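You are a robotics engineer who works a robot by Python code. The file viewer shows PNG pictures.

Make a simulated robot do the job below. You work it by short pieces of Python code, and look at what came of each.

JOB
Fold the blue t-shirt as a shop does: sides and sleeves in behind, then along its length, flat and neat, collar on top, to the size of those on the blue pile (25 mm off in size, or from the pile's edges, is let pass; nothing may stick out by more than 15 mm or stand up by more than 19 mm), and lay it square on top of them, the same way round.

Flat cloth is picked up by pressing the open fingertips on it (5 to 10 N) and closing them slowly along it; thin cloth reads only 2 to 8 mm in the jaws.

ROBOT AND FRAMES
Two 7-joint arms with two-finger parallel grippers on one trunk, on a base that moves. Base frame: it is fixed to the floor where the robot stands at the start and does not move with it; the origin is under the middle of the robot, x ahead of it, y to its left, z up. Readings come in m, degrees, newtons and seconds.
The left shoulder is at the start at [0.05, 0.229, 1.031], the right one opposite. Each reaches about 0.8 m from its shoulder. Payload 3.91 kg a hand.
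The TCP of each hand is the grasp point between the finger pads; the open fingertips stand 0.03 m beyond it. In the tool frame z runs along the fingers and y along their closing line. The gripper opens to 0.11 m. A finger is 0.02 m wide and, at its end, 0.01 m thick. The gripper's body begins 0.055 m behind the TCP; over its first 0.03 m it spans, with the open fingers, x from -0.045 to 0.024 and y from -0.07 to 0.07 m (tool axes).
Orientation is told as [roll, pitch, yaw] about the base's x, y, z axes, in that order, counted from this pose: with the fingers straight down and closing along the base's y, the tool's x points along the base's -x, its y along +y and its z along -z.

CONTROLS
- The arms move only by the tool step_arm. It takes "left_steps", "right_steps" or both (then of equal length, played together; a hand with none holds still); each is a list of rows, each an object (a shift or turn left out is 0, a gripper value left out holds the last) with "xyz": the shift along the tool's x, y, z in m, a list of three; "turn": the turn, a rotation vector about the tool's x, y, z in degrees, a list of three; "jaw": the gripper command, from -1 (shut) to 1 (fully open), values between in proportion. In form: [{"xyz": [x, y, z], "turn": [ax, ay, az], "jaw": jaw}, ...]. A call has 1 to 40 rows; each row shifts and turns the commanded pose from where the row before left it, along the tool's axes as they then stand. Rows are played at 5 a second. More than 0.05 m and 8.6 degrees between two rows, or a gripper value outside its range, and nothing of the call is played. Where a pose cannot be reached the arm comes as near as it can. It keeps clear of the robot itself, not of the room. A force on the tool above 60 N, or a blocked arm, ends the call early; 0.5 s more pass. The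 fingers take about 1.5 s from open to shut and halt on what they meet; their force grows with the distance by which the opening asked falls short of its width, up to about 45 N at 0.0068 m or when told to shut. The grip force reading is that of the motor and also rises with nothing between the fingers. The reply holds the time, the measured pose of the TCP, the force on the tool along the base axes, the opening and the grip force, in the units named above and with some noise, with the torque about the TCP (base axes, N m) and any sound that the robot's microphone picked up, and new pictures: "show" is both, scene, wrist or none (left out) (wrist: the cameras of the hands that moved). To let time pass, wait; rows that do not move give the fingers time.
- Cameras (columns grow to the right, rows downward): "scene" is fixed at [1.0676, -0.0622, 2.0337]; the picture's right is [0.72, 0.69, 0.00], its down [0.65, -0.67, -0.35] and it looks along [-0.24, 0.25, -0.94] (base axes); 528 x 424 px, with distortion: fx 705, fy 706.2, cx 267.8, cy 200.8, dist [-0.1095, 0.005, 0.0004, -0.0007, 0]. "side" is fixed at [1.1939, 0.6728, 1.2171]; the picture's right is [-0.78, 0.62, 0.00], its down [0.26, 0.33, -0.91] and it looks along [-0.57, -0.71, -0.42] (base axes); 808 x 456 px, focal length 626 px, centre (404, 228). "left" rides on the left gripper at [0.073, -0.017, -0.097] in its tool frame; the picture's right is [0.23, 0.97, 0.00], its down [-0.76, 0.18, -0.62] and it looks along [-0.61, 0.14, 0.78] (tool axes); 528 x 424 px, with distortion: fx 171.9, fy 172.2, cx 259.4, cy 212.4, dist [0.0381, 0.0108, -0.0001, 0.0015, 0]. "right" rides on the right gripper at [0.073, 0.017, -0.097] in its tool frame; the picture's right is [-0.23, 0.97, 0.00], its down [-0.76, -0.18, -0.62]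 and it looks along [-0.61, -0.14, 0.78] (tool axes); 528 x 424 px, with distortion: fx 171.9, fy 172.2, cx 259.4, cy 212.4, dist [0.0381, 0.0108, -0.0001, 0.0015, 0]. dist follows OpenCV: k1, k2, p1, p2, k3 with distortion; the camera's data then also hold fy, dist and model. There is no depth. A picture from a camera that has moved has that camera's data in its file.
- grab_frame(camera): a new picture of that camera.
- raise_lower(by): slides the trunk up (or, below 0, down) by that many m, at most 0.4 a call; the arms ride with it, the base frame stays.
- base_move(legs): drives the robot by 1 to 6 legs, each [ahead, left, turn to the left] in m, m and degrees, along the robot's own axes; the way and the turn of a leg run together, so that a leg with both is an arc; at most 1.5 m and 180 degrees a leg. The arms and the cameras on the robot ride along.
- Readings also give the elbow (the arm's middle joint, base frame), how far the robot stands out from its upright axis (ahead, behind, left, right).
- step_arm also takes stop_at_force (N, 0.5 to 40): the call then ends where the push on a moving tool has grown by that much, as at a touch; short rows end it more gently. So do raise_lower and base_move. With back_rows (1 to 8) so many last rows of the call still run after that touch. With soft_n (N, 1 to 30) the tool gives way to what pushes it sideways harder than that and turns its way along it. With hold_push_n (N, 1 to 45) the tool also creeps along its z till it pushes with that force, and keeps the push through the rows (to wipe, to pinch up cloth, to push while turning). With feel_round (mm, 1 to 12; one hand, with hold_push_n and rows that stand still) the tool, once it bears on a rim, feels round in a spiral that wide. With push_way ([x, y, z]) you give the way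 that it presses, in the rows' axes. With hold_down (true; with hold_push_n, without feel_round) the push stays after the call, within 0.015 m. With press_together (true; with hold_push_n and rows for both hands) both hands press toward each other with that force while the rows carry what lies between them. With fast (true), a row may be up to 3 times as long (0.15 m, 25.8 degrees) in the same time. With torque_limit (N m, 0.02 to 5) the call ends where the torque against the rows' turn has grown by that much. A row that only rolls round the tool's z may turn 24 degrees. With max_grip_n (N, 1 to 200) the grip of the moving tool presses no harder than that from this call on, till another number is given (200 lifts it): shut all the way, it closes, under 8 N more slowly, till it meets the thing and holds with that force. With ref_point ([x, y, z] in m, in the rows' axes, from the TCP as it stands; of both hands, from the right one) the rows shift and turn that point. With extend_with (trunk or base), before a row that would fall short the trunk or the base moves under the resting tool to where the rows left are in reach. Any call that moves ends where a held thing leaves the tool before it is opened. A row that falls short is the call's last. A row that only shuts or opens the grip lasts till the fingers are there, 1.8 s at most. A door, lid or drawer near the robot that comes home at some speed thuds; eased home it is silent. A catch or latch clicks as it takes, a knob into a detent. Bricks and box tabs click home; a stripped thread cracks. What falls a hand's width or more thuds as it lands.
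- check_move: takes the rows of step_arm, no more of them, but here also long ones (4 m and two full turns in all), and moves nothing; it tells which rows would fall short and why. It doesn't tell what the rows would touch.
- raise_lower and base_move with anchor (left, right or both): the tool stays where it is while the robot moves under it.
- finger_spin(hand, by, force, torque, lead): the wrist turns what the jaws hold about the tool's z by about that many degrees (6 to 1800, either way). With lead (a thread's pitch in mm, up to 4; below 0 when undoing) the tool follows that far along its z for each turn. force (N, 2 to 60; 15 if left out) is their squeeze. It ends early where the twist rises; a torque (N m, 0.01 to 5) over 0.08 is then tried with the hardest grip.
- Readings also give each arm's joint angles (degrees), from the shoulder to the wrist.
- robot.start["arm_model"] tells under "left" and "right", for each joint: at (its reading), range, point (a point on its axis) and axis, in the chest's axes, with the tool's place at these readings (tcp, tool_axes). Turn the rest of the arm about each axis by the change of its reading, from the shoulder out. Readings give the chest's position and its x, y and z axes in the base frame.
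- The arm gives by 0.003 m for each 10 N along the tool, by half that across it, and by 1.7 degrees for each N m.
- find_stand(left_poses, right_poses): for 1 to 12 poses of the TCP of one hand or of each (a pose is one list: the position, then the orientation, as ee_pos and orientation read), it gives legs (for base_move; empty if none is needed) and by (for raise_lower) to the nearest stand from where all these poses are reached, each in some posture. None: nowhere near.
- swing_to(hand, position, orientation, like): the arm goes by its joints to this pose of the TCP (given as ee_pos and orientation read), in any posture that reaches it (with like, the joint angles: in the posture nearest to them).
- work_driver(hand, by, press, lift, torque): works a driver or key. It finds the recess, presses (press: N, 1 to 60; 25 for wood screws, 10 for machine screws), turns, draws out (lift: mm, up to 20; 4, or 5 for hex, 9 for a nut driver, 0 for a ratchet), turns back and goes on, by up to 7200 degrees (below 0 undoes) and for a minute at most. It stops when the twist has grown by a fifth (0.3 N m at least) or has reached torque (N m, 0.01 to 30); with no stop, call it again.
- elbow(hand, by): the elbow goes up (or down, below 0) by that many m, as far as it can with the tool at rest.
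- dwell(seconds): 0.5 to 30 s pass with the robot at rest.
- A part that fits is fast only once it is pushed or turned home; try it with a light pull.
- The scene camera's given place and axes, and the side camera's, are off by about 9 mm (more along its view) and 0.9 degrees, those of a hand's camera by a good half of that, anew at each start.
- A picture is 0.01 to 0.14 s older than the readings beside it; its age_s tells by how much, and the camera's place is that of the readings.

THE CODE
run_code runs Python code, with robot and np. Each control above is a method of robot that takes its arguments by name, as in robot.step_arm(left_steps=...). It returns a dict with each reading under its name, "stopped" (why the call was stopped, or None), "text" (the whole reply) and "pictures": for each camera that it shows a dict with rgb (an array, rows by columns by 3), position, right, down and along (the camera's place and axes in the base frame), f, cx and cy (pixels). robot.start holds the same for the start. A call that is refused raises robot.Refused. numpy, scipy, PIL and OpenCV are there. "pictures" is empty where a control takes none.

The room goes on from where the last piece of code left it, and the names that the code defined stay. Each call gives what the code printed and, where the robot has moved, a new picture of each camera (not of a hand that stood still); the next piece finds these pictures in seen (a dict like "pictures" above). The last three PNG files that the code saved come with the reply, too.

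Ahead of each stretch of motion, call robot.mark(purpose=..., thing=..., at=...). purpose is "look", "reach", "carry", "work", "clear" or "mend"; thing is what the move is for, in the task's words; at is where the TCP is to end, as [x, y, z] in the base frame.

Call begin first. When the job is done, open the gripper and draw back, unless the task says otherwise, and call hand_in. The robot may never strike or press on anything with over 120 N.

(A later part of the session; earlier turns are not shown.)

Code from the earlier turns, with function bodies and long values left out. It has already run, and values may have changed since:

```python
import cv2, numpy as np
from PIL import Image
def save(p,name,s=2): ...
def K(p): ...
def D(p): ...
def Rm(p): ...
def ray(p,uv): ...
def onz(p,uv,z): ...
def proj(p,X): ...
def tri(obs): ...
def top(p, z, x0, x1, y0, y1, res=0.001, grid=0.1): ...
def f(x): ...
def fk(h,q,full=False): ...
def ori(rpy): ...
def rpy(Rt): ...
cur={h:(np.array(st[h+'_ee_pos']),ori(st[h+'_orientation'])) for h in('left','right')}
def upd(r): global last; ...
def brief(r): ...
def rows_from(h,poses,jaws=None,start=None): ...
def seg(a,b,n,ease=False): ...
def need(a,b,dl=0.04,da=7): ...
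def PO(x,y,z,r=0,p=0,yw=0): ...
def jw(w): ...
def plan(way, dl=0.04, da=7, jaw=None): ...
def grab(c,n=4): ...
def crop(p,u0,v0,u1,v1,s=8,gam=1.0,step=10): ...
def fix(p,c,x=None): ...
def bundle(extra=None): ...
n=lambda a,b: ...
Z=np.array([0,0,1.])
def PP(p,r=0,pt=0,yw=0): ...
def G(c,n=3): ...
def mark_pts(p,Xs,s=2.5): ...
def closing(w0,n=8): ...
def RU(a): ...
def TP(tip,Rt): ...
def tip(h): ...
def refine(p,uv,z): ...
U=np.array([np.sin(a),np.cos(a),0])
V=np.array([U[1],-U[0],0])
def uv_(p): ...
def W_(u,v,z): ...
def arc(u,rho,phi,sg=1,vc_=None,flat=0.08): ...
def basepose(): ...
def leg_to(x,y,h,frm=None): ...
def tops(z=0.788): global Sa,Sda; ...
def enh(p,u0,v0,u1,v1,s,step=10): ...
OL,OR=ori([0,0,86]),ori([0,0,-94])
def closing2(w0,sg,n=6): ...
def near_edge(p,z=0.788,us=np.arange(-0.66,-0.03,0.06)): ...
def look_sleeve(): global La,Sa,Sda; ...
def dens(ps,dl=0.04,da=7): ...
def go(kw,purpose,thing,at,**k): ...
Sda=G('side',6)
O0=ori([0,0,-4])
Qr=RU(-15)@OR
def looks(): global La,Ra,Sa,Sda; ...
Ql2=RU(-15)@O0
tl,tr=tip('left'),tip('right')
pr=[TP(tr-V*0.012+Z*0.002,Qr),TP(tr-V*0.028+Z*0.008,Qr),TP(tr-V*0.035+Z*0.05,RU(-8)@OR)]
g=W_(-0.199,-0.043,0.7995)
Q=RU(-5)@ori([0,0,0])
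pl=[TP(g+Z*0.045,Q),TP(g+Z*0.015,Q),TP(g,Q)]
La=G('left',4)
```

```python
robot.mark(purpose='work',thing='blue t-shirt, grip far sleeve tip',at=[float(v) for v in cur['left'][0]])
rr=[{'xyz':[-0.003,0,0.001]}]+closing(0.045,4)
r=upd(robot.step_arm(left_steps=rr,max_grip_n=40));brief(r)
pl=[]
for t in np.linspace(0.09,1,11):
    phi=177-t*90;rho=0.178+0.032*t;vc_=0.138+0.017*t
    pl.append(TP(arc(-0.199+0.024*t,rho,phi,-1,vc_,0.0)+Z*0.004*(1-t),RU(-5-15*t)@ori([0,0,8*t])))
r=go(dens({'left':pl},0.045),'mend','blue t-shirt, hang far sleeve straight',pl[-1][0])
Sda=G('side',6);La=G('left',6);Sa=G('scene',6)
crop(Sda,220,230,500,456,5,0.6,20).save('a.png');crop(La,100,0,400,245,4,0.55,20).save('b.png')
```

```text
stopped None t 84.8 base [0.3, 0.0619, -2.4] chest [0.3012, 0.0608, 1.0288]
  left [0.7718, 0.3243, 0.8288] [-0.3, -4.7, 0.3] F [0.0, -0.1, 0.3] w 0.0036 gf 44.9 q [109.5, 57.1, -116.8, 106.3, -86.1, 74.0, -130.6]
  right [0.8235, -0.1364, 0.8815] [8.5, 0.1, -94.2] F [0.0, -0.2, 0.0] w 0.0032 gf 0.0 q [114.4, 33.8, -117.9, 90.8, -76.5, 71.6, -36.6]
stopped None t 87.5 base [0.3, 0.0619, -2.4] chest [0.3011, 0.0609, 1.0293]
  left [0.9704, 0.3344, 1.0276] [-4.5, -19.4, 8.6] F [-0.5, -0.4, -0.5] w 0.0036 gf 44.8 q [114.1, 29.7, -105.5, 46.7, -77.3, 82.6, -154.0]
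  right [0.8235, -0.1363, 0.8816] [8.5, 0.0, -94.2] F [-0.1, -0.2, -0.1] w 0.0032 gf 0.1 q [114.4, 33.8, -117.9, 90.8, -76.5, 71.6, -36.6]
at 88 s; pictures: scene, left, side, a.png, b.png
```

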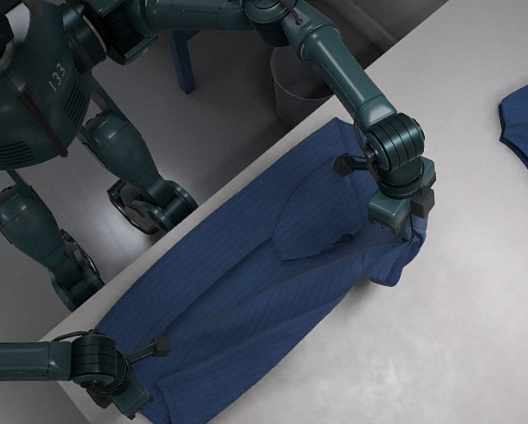

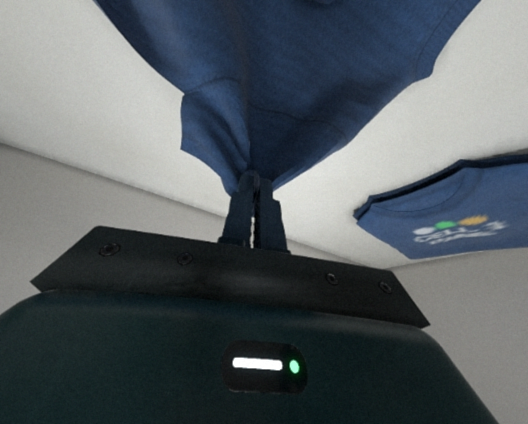

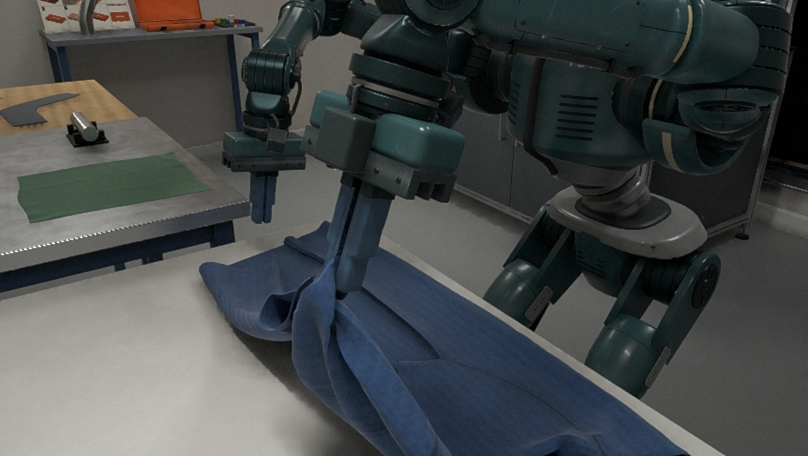

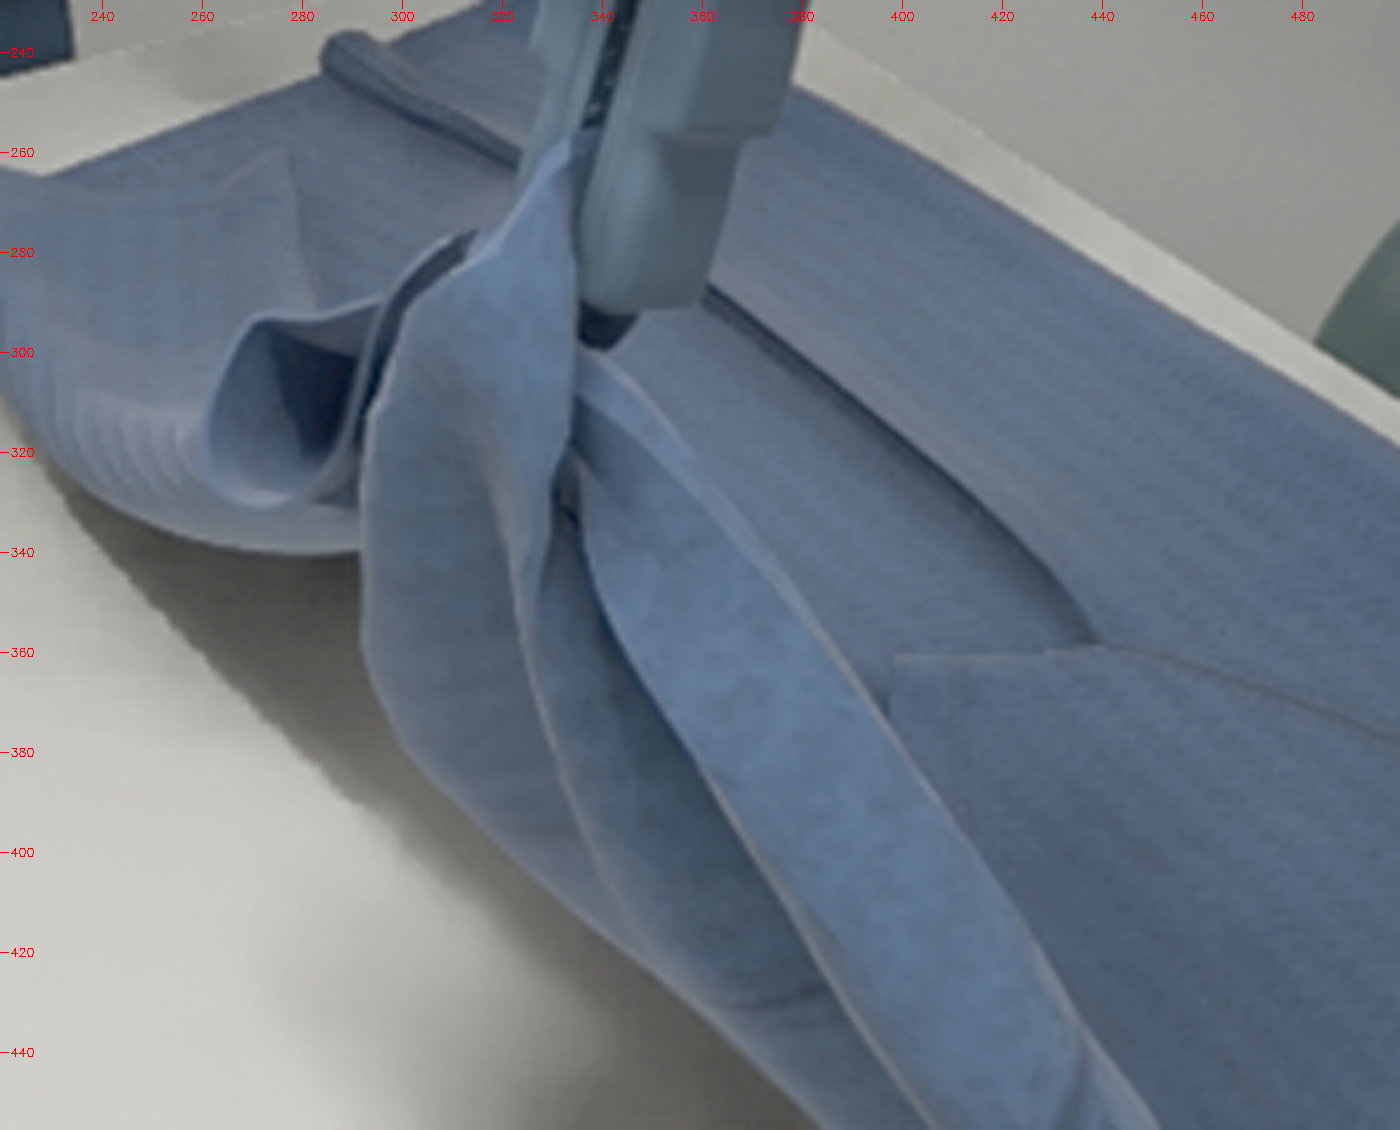

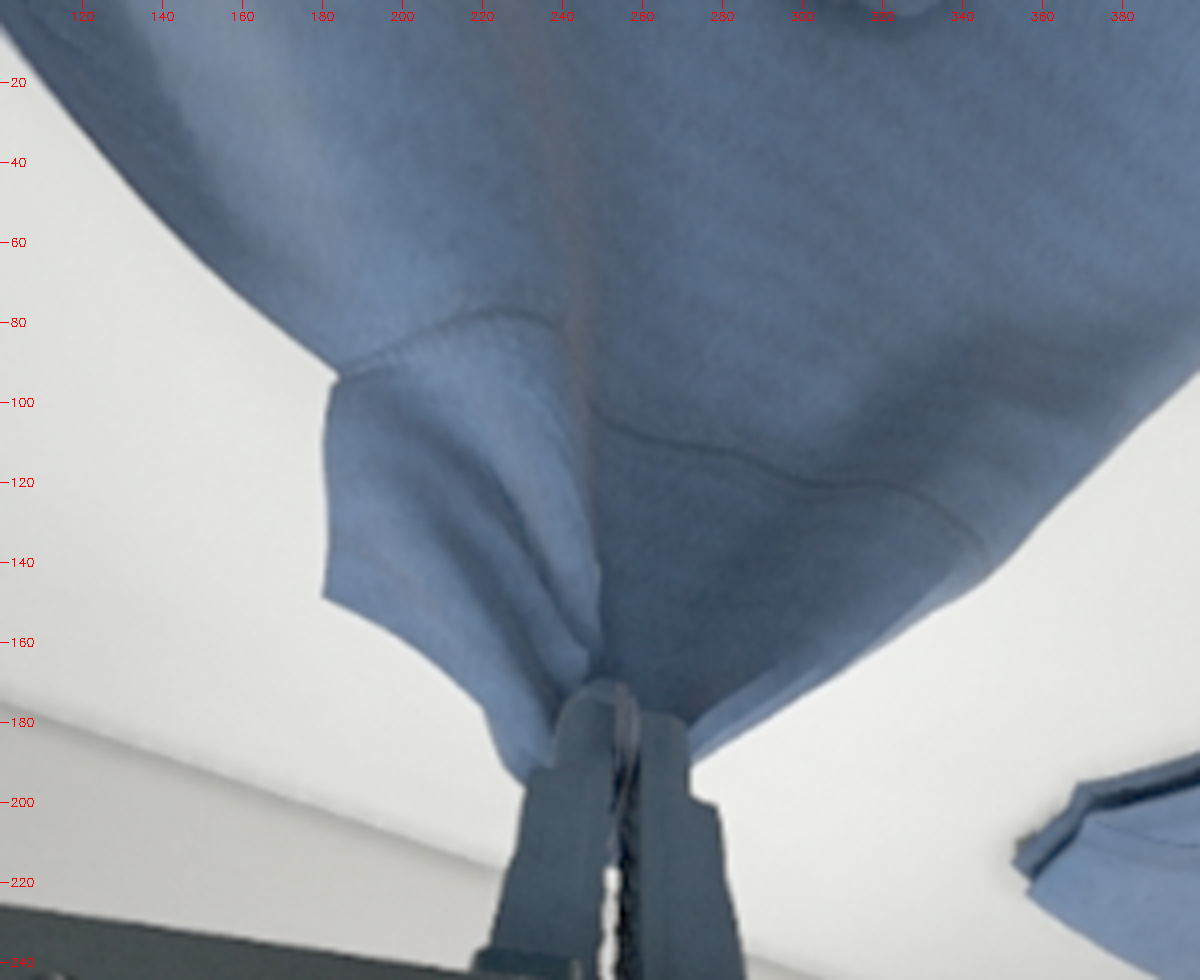

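```python
Image.fromarray(top(Sa,0.788,0.55,1.15,-0.3,0.6,0.0007,0.05)).save('a.png');Image.fromarray(top(Sda,0.788,0.55,1.15,-0.3,0.6,0.0007,0.05)).save('b.png')
Ra=G('right',6);save(Ra,'c.png',2.5)
L3=La
for n_,o in {'low':[(La,(180.5,148.5)),(Sda,(272,293.5))],'pit':[(La,(184,93)),(Sa,(368,277))],'low2':[(La,(180.5,148.5)),(Sa,(394,287))],'shseam':[(La,(347,140)),(Sa,(426,222))]}.items():
    X,e=tri(o);print(n_,X.round(4),uv_(X),e)
print(uv_(tip('left')))
```

```text
low [1.0031 0.2584 0.9639] [-0.2484  0.1934  0.9639] [0.0004, 0.0004]
pit [0.9769 0.2515 0.9269] [-0.2571  0.1677  0.9269] [0.004, 0.004]
low2 [1.0189 0.2578 0.9533] [-0.2479  0.2092  0.9533] [0.006, 0.006]
shseam [0.9806 0.4307 0.8649] [-0.0781  0.1589  0.8649] [0.0116, 0.0116]
[-0.175   0.1656  0.9994]
at 88 s; pictures: a.png, b.png, c.png
```

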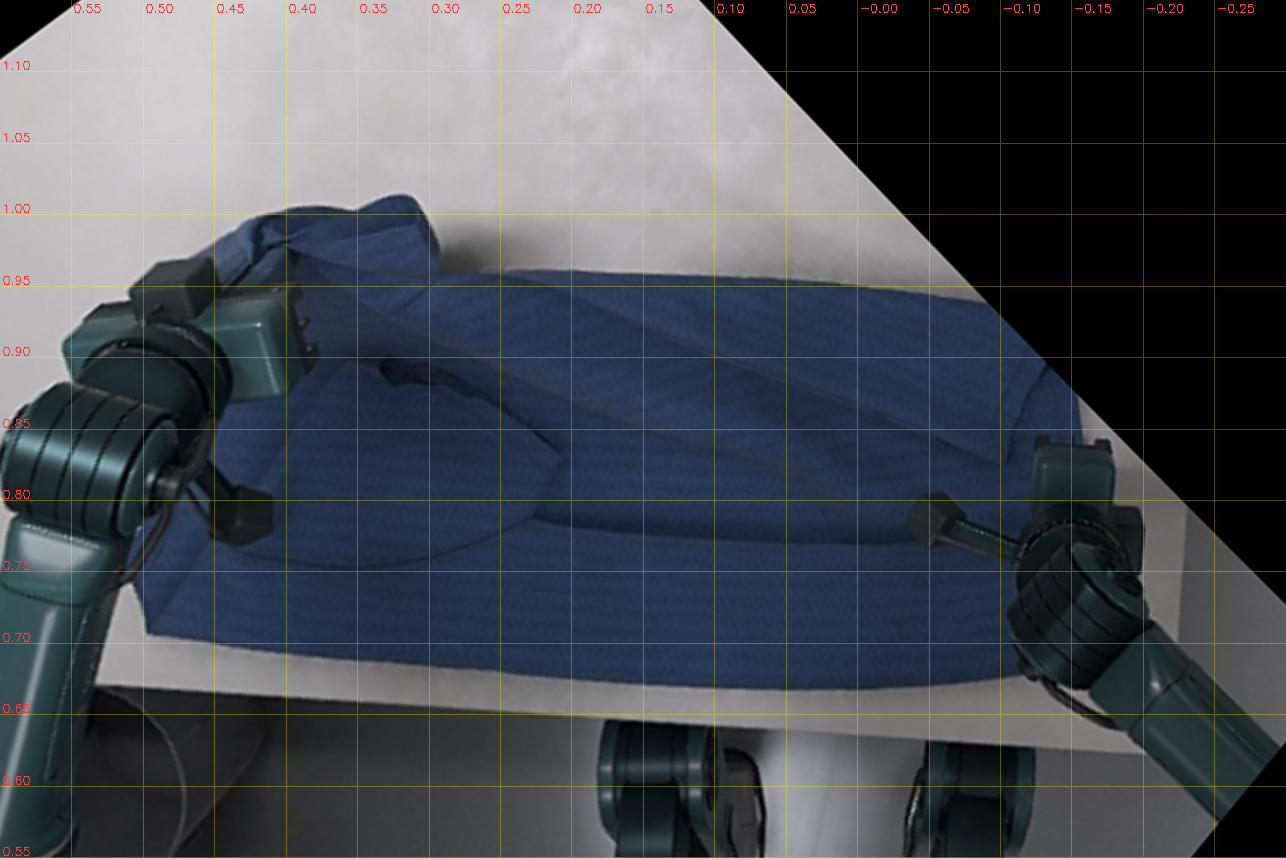

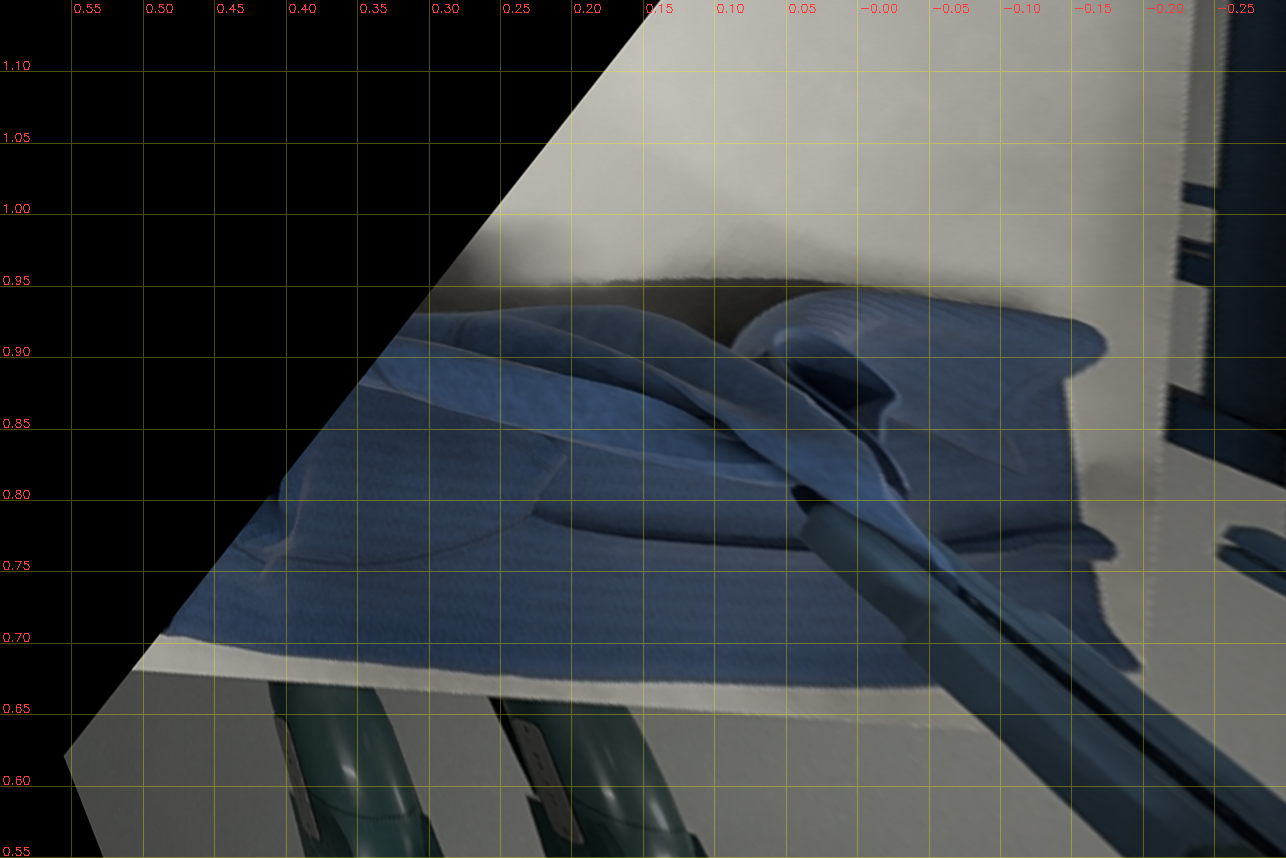

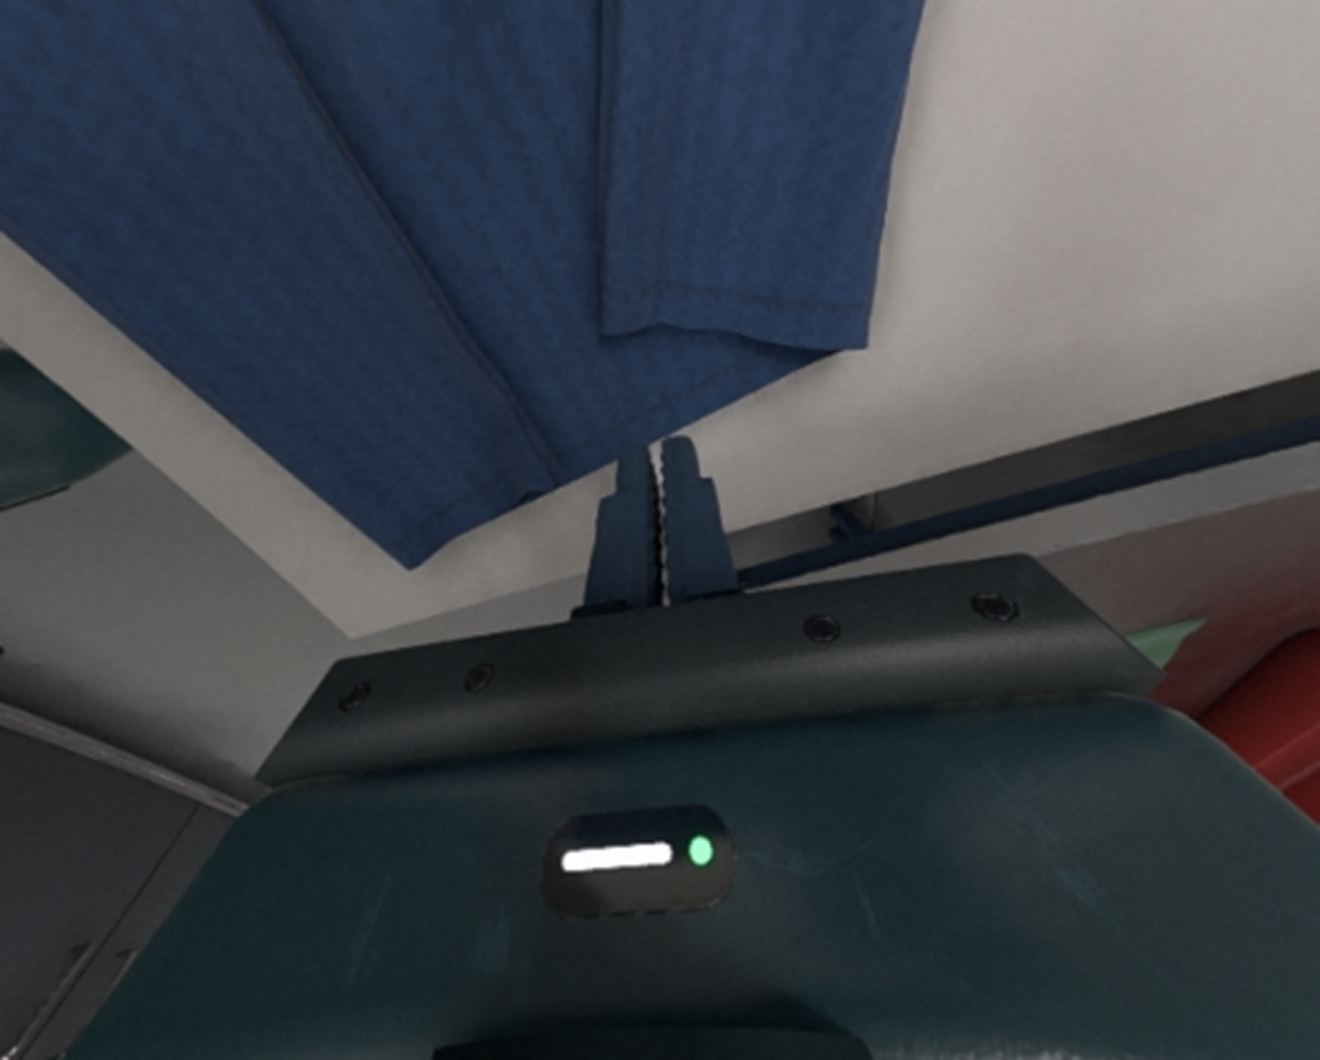

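```python
crop(Ra,200,60,380,200,7,0.5,10).save('a.png');crop(Sa,120,340,220,424,10,0.5,10).save('b.png')
for n_,o in {'corner':[(Ra,(241.3,133.3)),(Sda,(276,259.5))],'fold':[(Ra,(346,139)),(Sda,(203,263))],'nearflap':[(Ra,(226,190)),(Sda,(285,243))],'nearcorner':[(Ra,(164,227)),(Sda,(327,221))]}.items():
    X,e=tri(o);print(n_,X.round(4),uv_(X),e)
for uv in [(241.3,133.3),(335,140),(285,164),(228,191),(200,203),(164,227)]: print(uv,uv_(onz(Ra,uv,0.787)))
```

```text
corner [ 0.8253 -0.1051  0.7939] [-0.6234  0.0413  0.7939] [0.0006, 0.0006]
fold [ 0.9235 -0.1425  0.8056] [-0.6539  0.1419  0.8056] [0.0022, 0.0022]
nearflap [ 0.7825 -0.1602  0.7881] [-0.6814  0.0024  0.7881] [0.002, 0.002]
nearcorner [ 0.6903 -0.1777  0.7958] [-0.7052 -0.0882  0.7958] [0.0005, 0.0005]
(241.3, 133.3) [-0.6252  0.0418  0.787 ]
(335, 140) [-0.6605  0.1421  0.787 ]
(285, 164) [-0.6712  0.0822  0.787 ]
(228, 191) [-0.6848  0.0059  0.787 ]
(200, 203) [-0.6904 -0.0336  0.787 ]
(164, 227) [-0.711  -0.0938  0.787 ]
at 88 s; pictures: a.png, b.png
```

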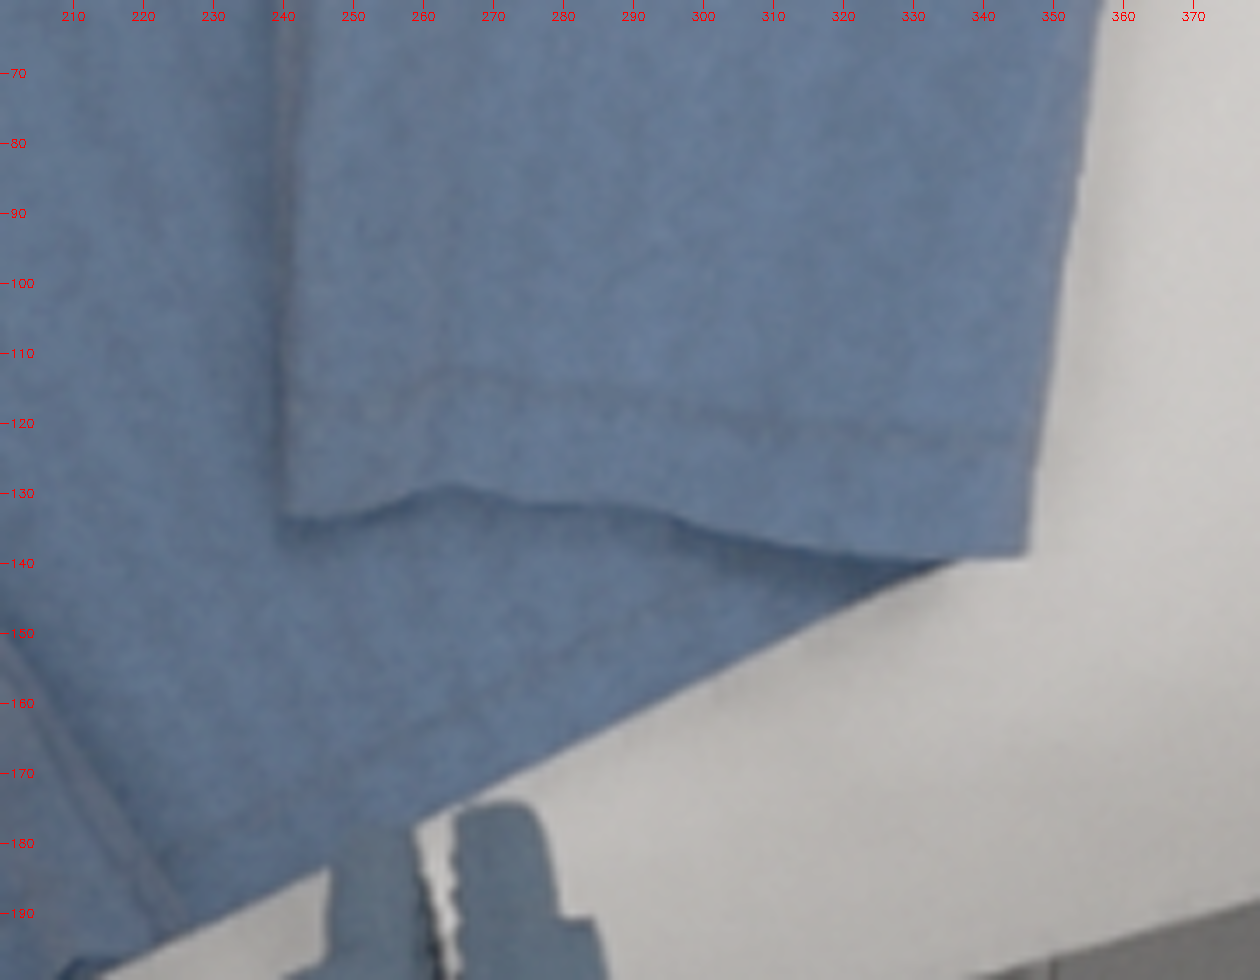

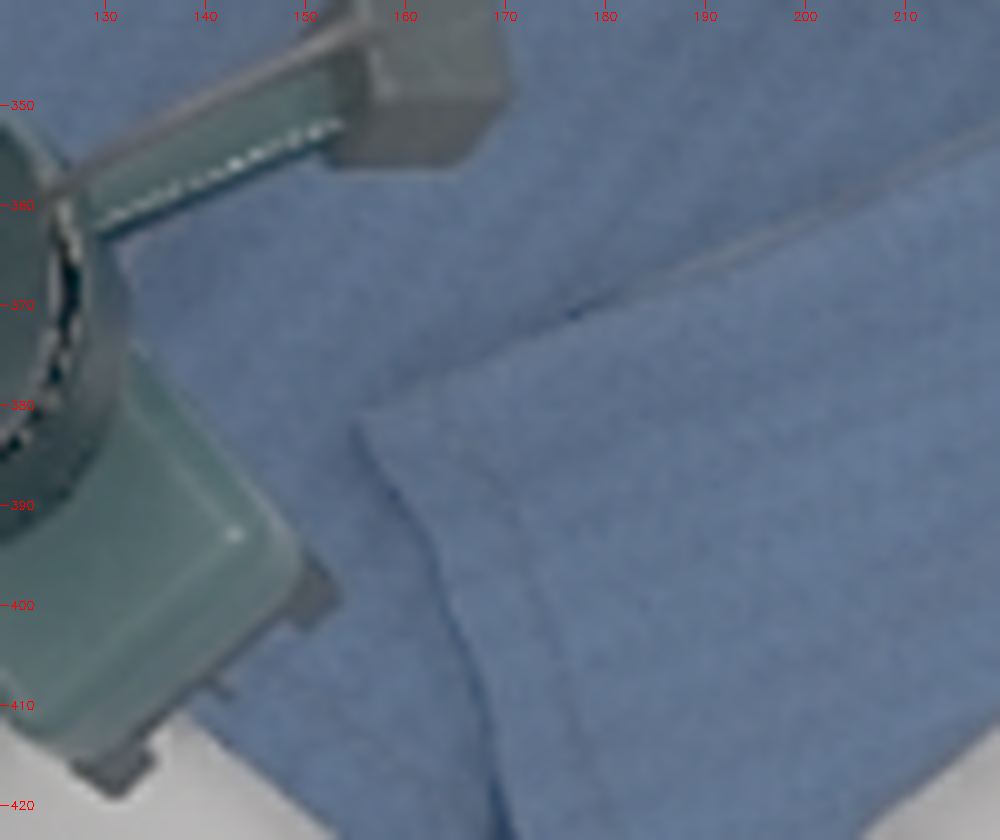

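```python
g=W_(-0.606,0.058,0.7895)
pr=[TP(g+Z*0.025,OR),TP(g+Z*0.008,OR),TP(g+Z*0.002,OR),TP(g,OR)]
kw=dens({'right':pr},0.025);kw['right_steps'][0]['jaw']=jw(0.046)
r=go(kw,'mend','blue t-shirt, far flap hem corner',pr[-1][0])
Ra=G('right',4);crop(Ra,190,80,370,240,6,0.5,10).save('a.png')
```

```text
stopped None t 89.5 base [0.3, 0.0619, -2.4] chest [0.3011, 0.0607, 1.0292]
  left [0.9701, 0.3345, 1.0277] [-4.5, -19.4, 8.6] F [-0.2, 0.0, -0.4] w 0.0036 gf 44.9 q [114.1, 29.8, -105.5, 46.9, -77.3, 82.6, -153.9]
  right [0.8434, -0.0892, 0.8194] [-0.5, -0.1, -94.0] F [-0.1, 0.0, 0.8] w 0.0463 gf 0.1 q [103.3, 21.6, -116.3, 74.3, -71.3, 73.9, -41.4]
at 90 s; pictures: scene, right, side, a.png
```

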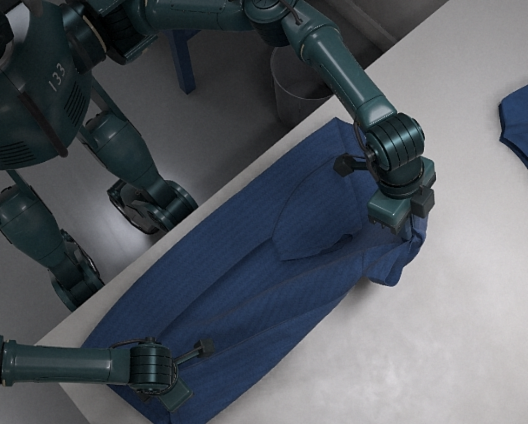

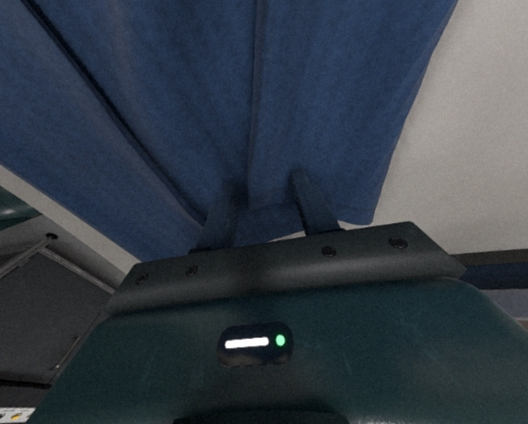

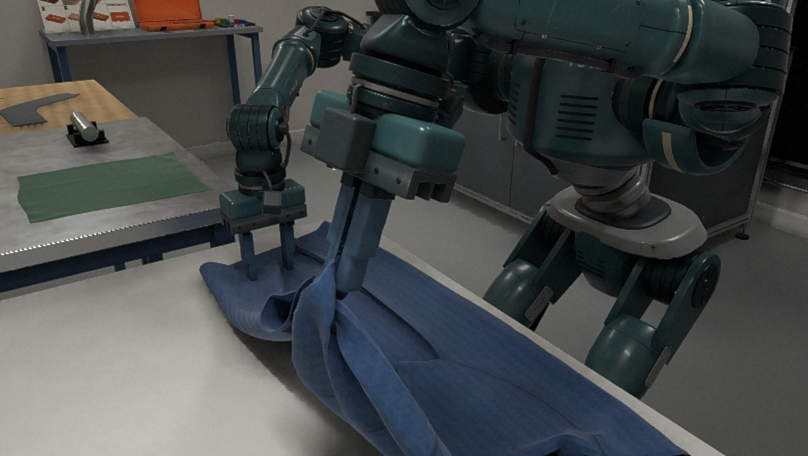

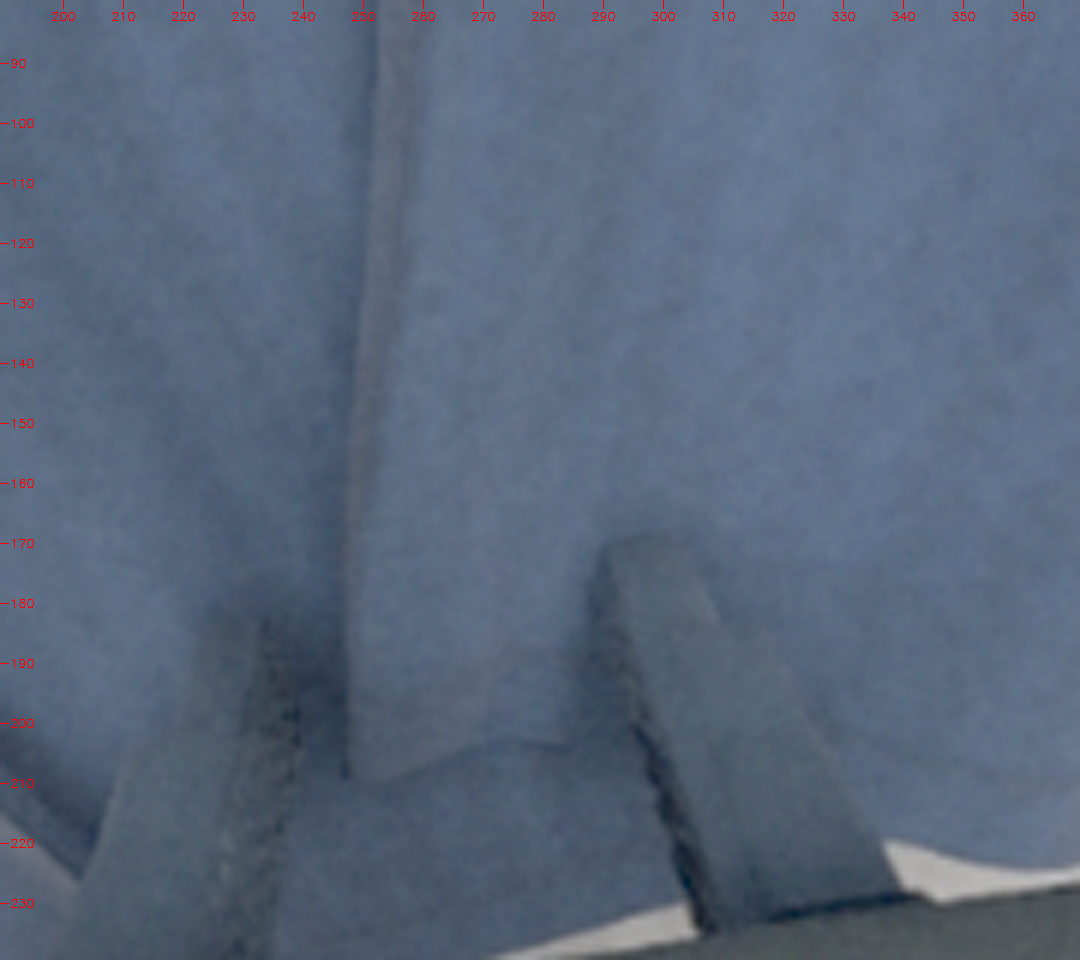

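```python
robot.mark(purpose='work',thing='blue t-shirt, pinch far flap hem corner',at=[float(v) for v in cur['right'][0]])
rr=[{'jaw':float(jw(0.046-0.032*i/6)),'xyz':[0,0.014/6,0]} for i in range(1,7)]+[{'jaw':-1.0}]
r=upd(robot.step_arm(right_steps=rr,max_grip_n=40));brief(r)
Ra=G('right',4);crop(Ra,190,80,370,240,6,0.5,10).save('a.png');print(uv_(tip('right')))
```

```text
stopped None t 91.5 base [0.3, 0.0619, -2.4] chest [0.3011, 0.0608, 1.0292]
  left [0.97, 0.3345, 1.0277] [-4.5, -19.4, 8.6] F [-0.5, 0.0, -0.4] w 0.0036 gf 45.6 q [114.1, 29.8, -105.5, 46.9, -77.3, 82.6, -153.9]
  right [0.8569, -0.0899, 0.8196] [-0.4, 0.0, -93.8] F [0.4, -0.3, 1.8] w 0.0031 gf 41.0 q [102.3, 20.1, -115.8, 69.9, -70.9, 74.6, -44.0]
[-0.6061  0.0716  0.7896]
at 92 s; pictures: scene, right, side, a.png
```

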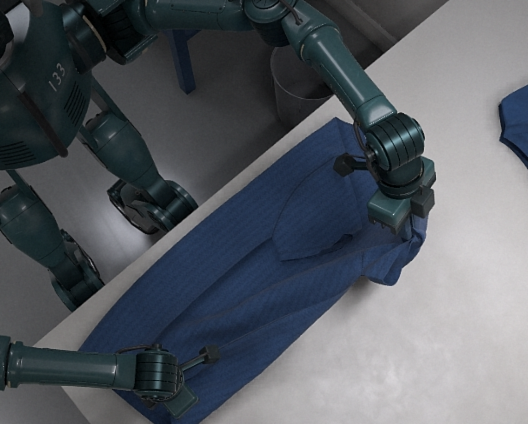

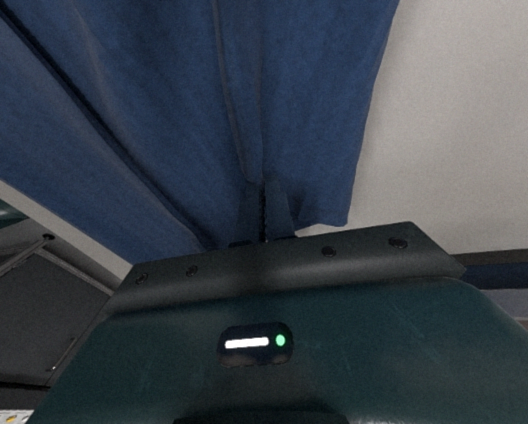

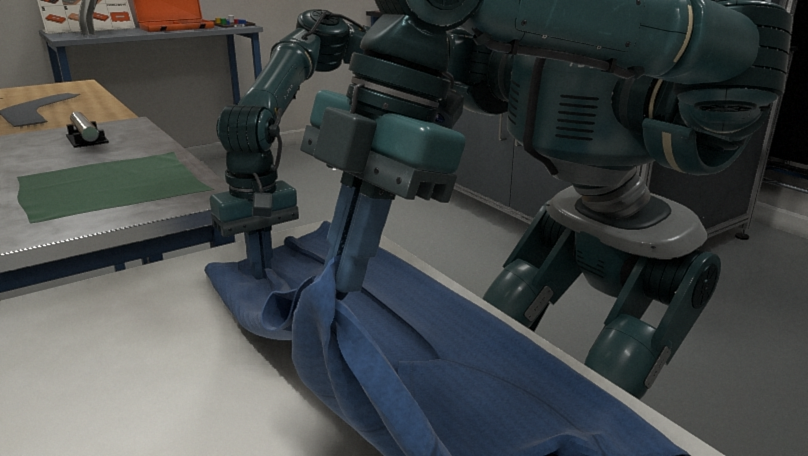

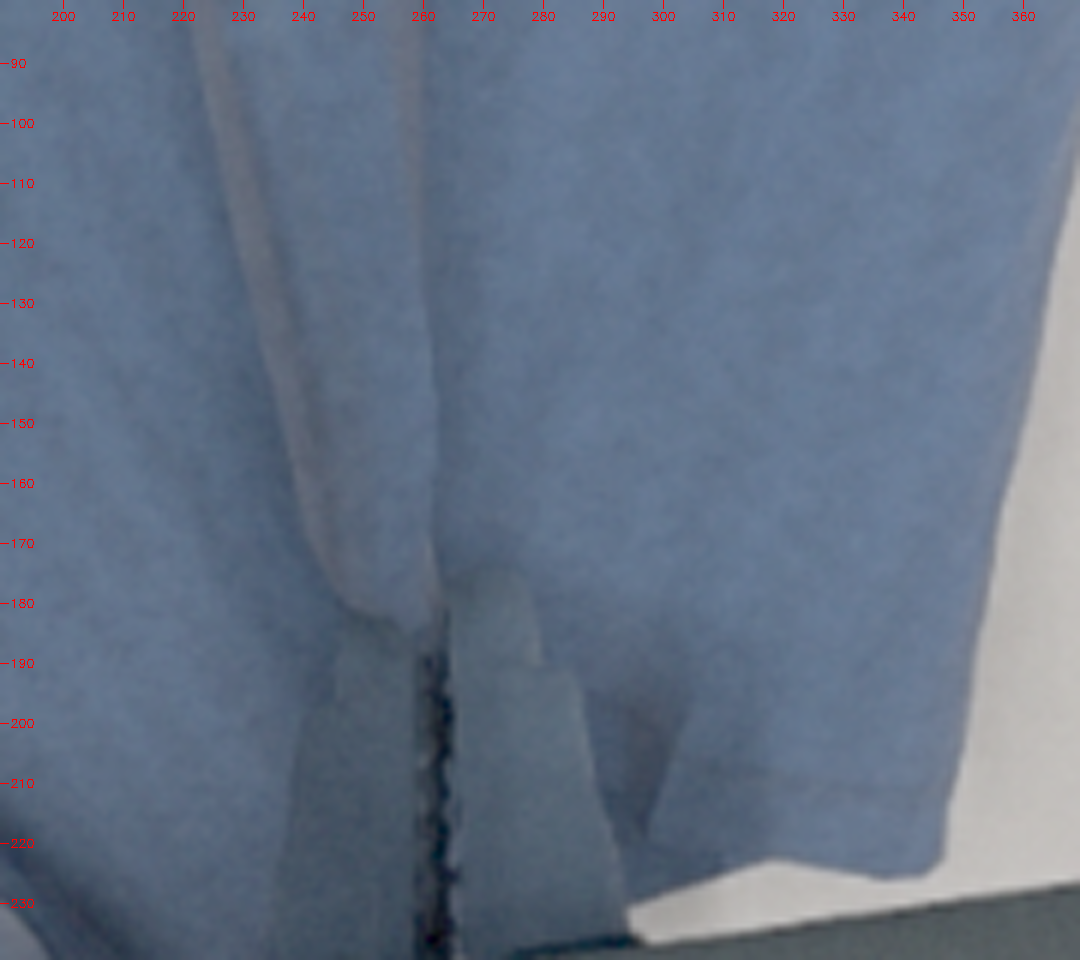

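```python
Ql=cur['left'][1]
pl=seg(cur['left'],TP(W_(-0.193,0.150,0.955),Ql),7)
pr=[TP(W_(-0.607,0.072,0.797),OR)]+seg(TP(W_(-0.607,0.072,0.797),OR),TP(W_(-0.664,0.094,0.812),OR),6)
r=go(dens({'left':pl,'right':pr}),'mend','blue t-shirt, draw hem corner back',pr[-1][0])
def looks2():
    global Sa,Sda,La,Ra
    Sa=G('scene',6);Sda=G('side',6);La=G('left',6);Ra=G('right',6)
    Image.fromarray(top(Sa,0.788,0.6,1.05,-0.25,0.6,0.0007,0.05)).save('a.png');crop(Sda,170,205,640,456,3,0.6,50).save('b.png')
looks2()
```

```text
stopped None t 93.8 base [0.3, 0.0619, -2.4] chest [0.3012, 0.0608, 1.0289]
  left [0.9539, 0.3177, 0.9837] [-4.5, -19.5, 8.6] F [0.1, -0.2, 0.1] w 0.0036 gf 44.9 q [112.4, 34.9, -106.7, 60.8, -79.9, 77.5, -145.2]
  right [0.8751, -0.1491, 0.8417] [0.1, 0.2, -94.1] F [0.0, 0.7, -0.2] w 0.0031 gf 40.9 q [104.4, 24.9, -116.9, 66.0, -69.1, 76.9, -52.6]
at 95 s; pictures: scene, right, left, side, a.png, b.png
```

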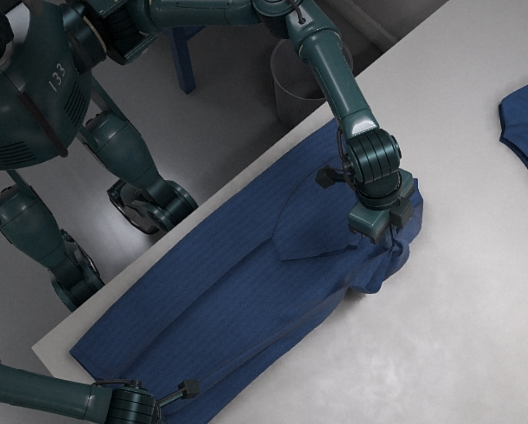

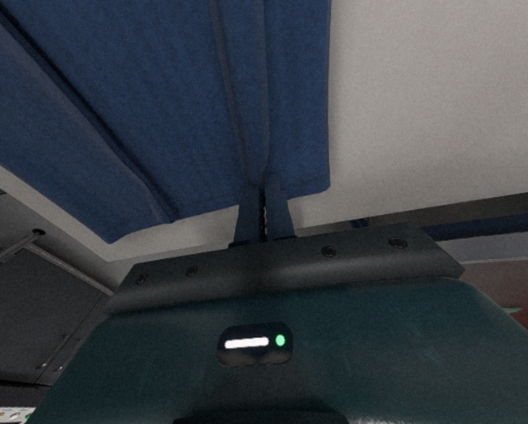

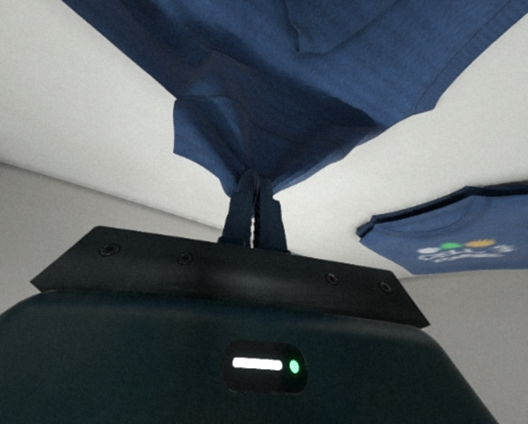

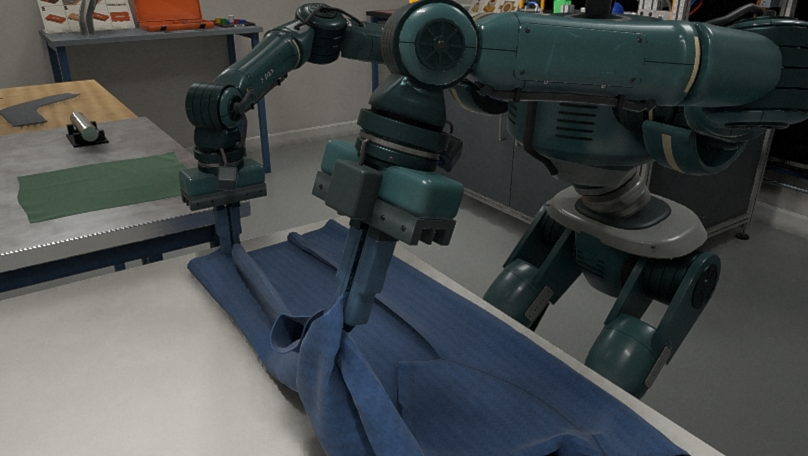

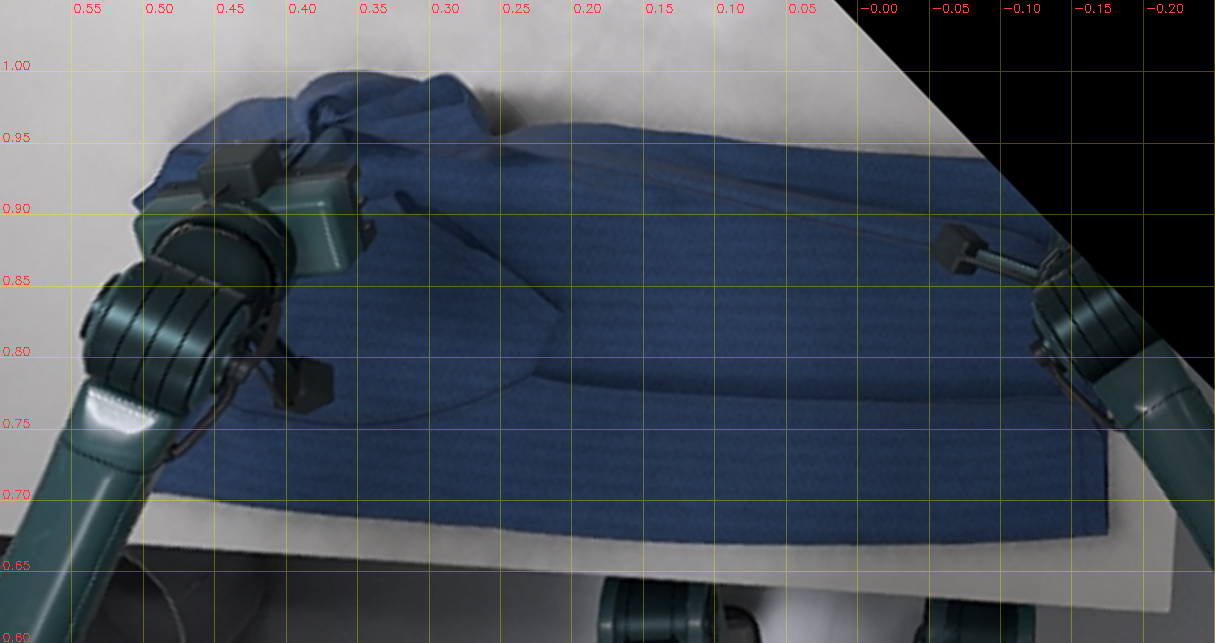

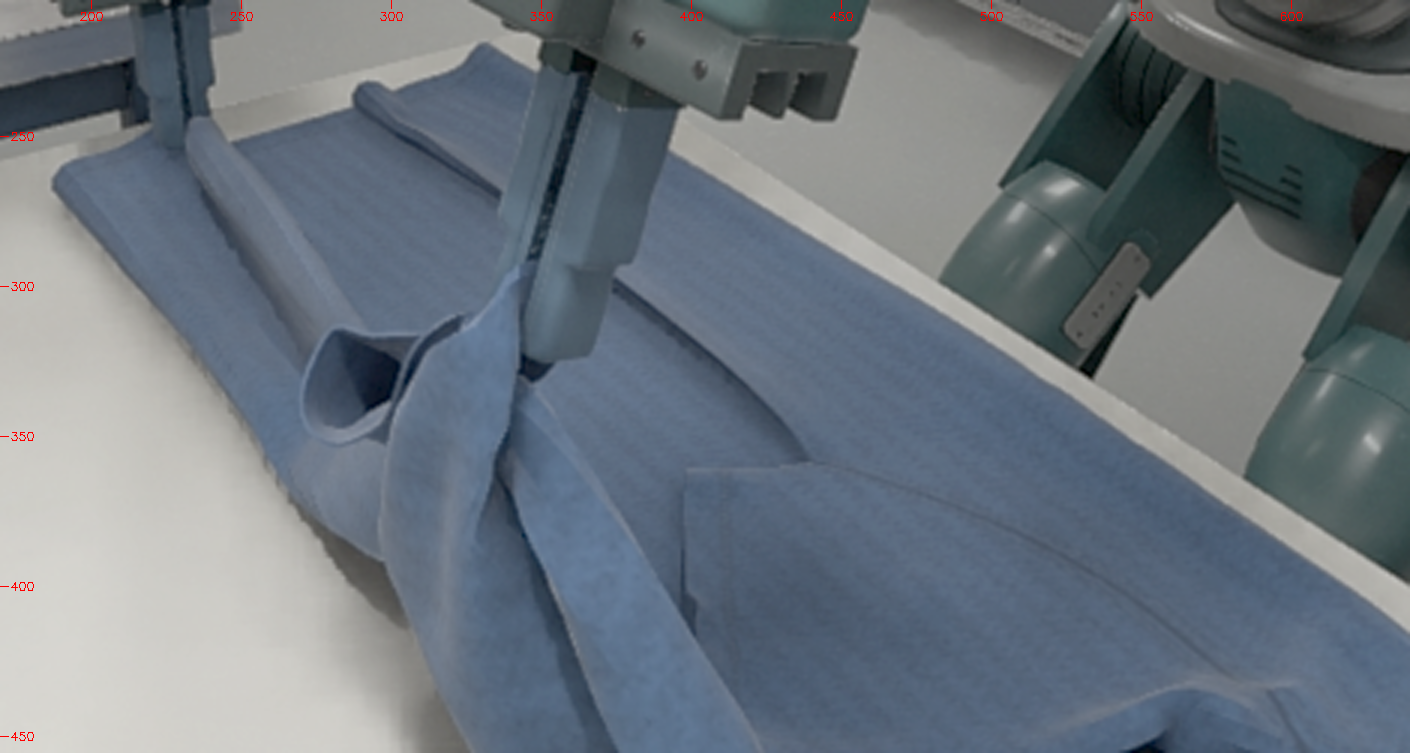

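```python
pl=[];pr=[]
for t in np.linspace(0.1,1,10):
    phi=91+t*79
    pl.append(TP(arc(-0.193,0.164,phi,-1,0.153,0.0),RU(-20-25*t)@ori([0,0,8-12*t])));pr.append(TP(W_(-0.664-0.019*t,0.094-0.006*t,0.812-0.014*t),OR))
print(uv_(pl[-1][0]+0.03*pl[-1][1][:,2]))
r=go(dens({'left':pl,'right':pr}),'work','blue t-shirt, lay far sleeve down',pl[-1][0]);looks2();enh(Sa,255,130,435,280,7).save('c.png')
```

```text
[-0.193  -0.0085  0.8185]
stopped None t 97.0 base [0.2999, 0.0619, -2.4] chest [0.3011, 0.0609, 1.0312]
  left [0.785, 0.3293, 0.8398] [0.0, -45.0, -3.7] F [0.1, 0.0, 0.4] w 0.0036 gf 44.5 q [107.5, 72.2, -122.0, 128.7, -140.6, 54.4, -105.0]
  right [0.8679, -0.1681, 0.828] [-0.1, -0.2, -94.1] F [0.0, 0.4, 0.1] w 0.0031 gf 41.7 q [103.6, 27.8, -117.9, 68.5, -70.5, 75.4, -53.0]
at 97 s; pictures: scene, right, left, side, a.png, b.png, c.png
```

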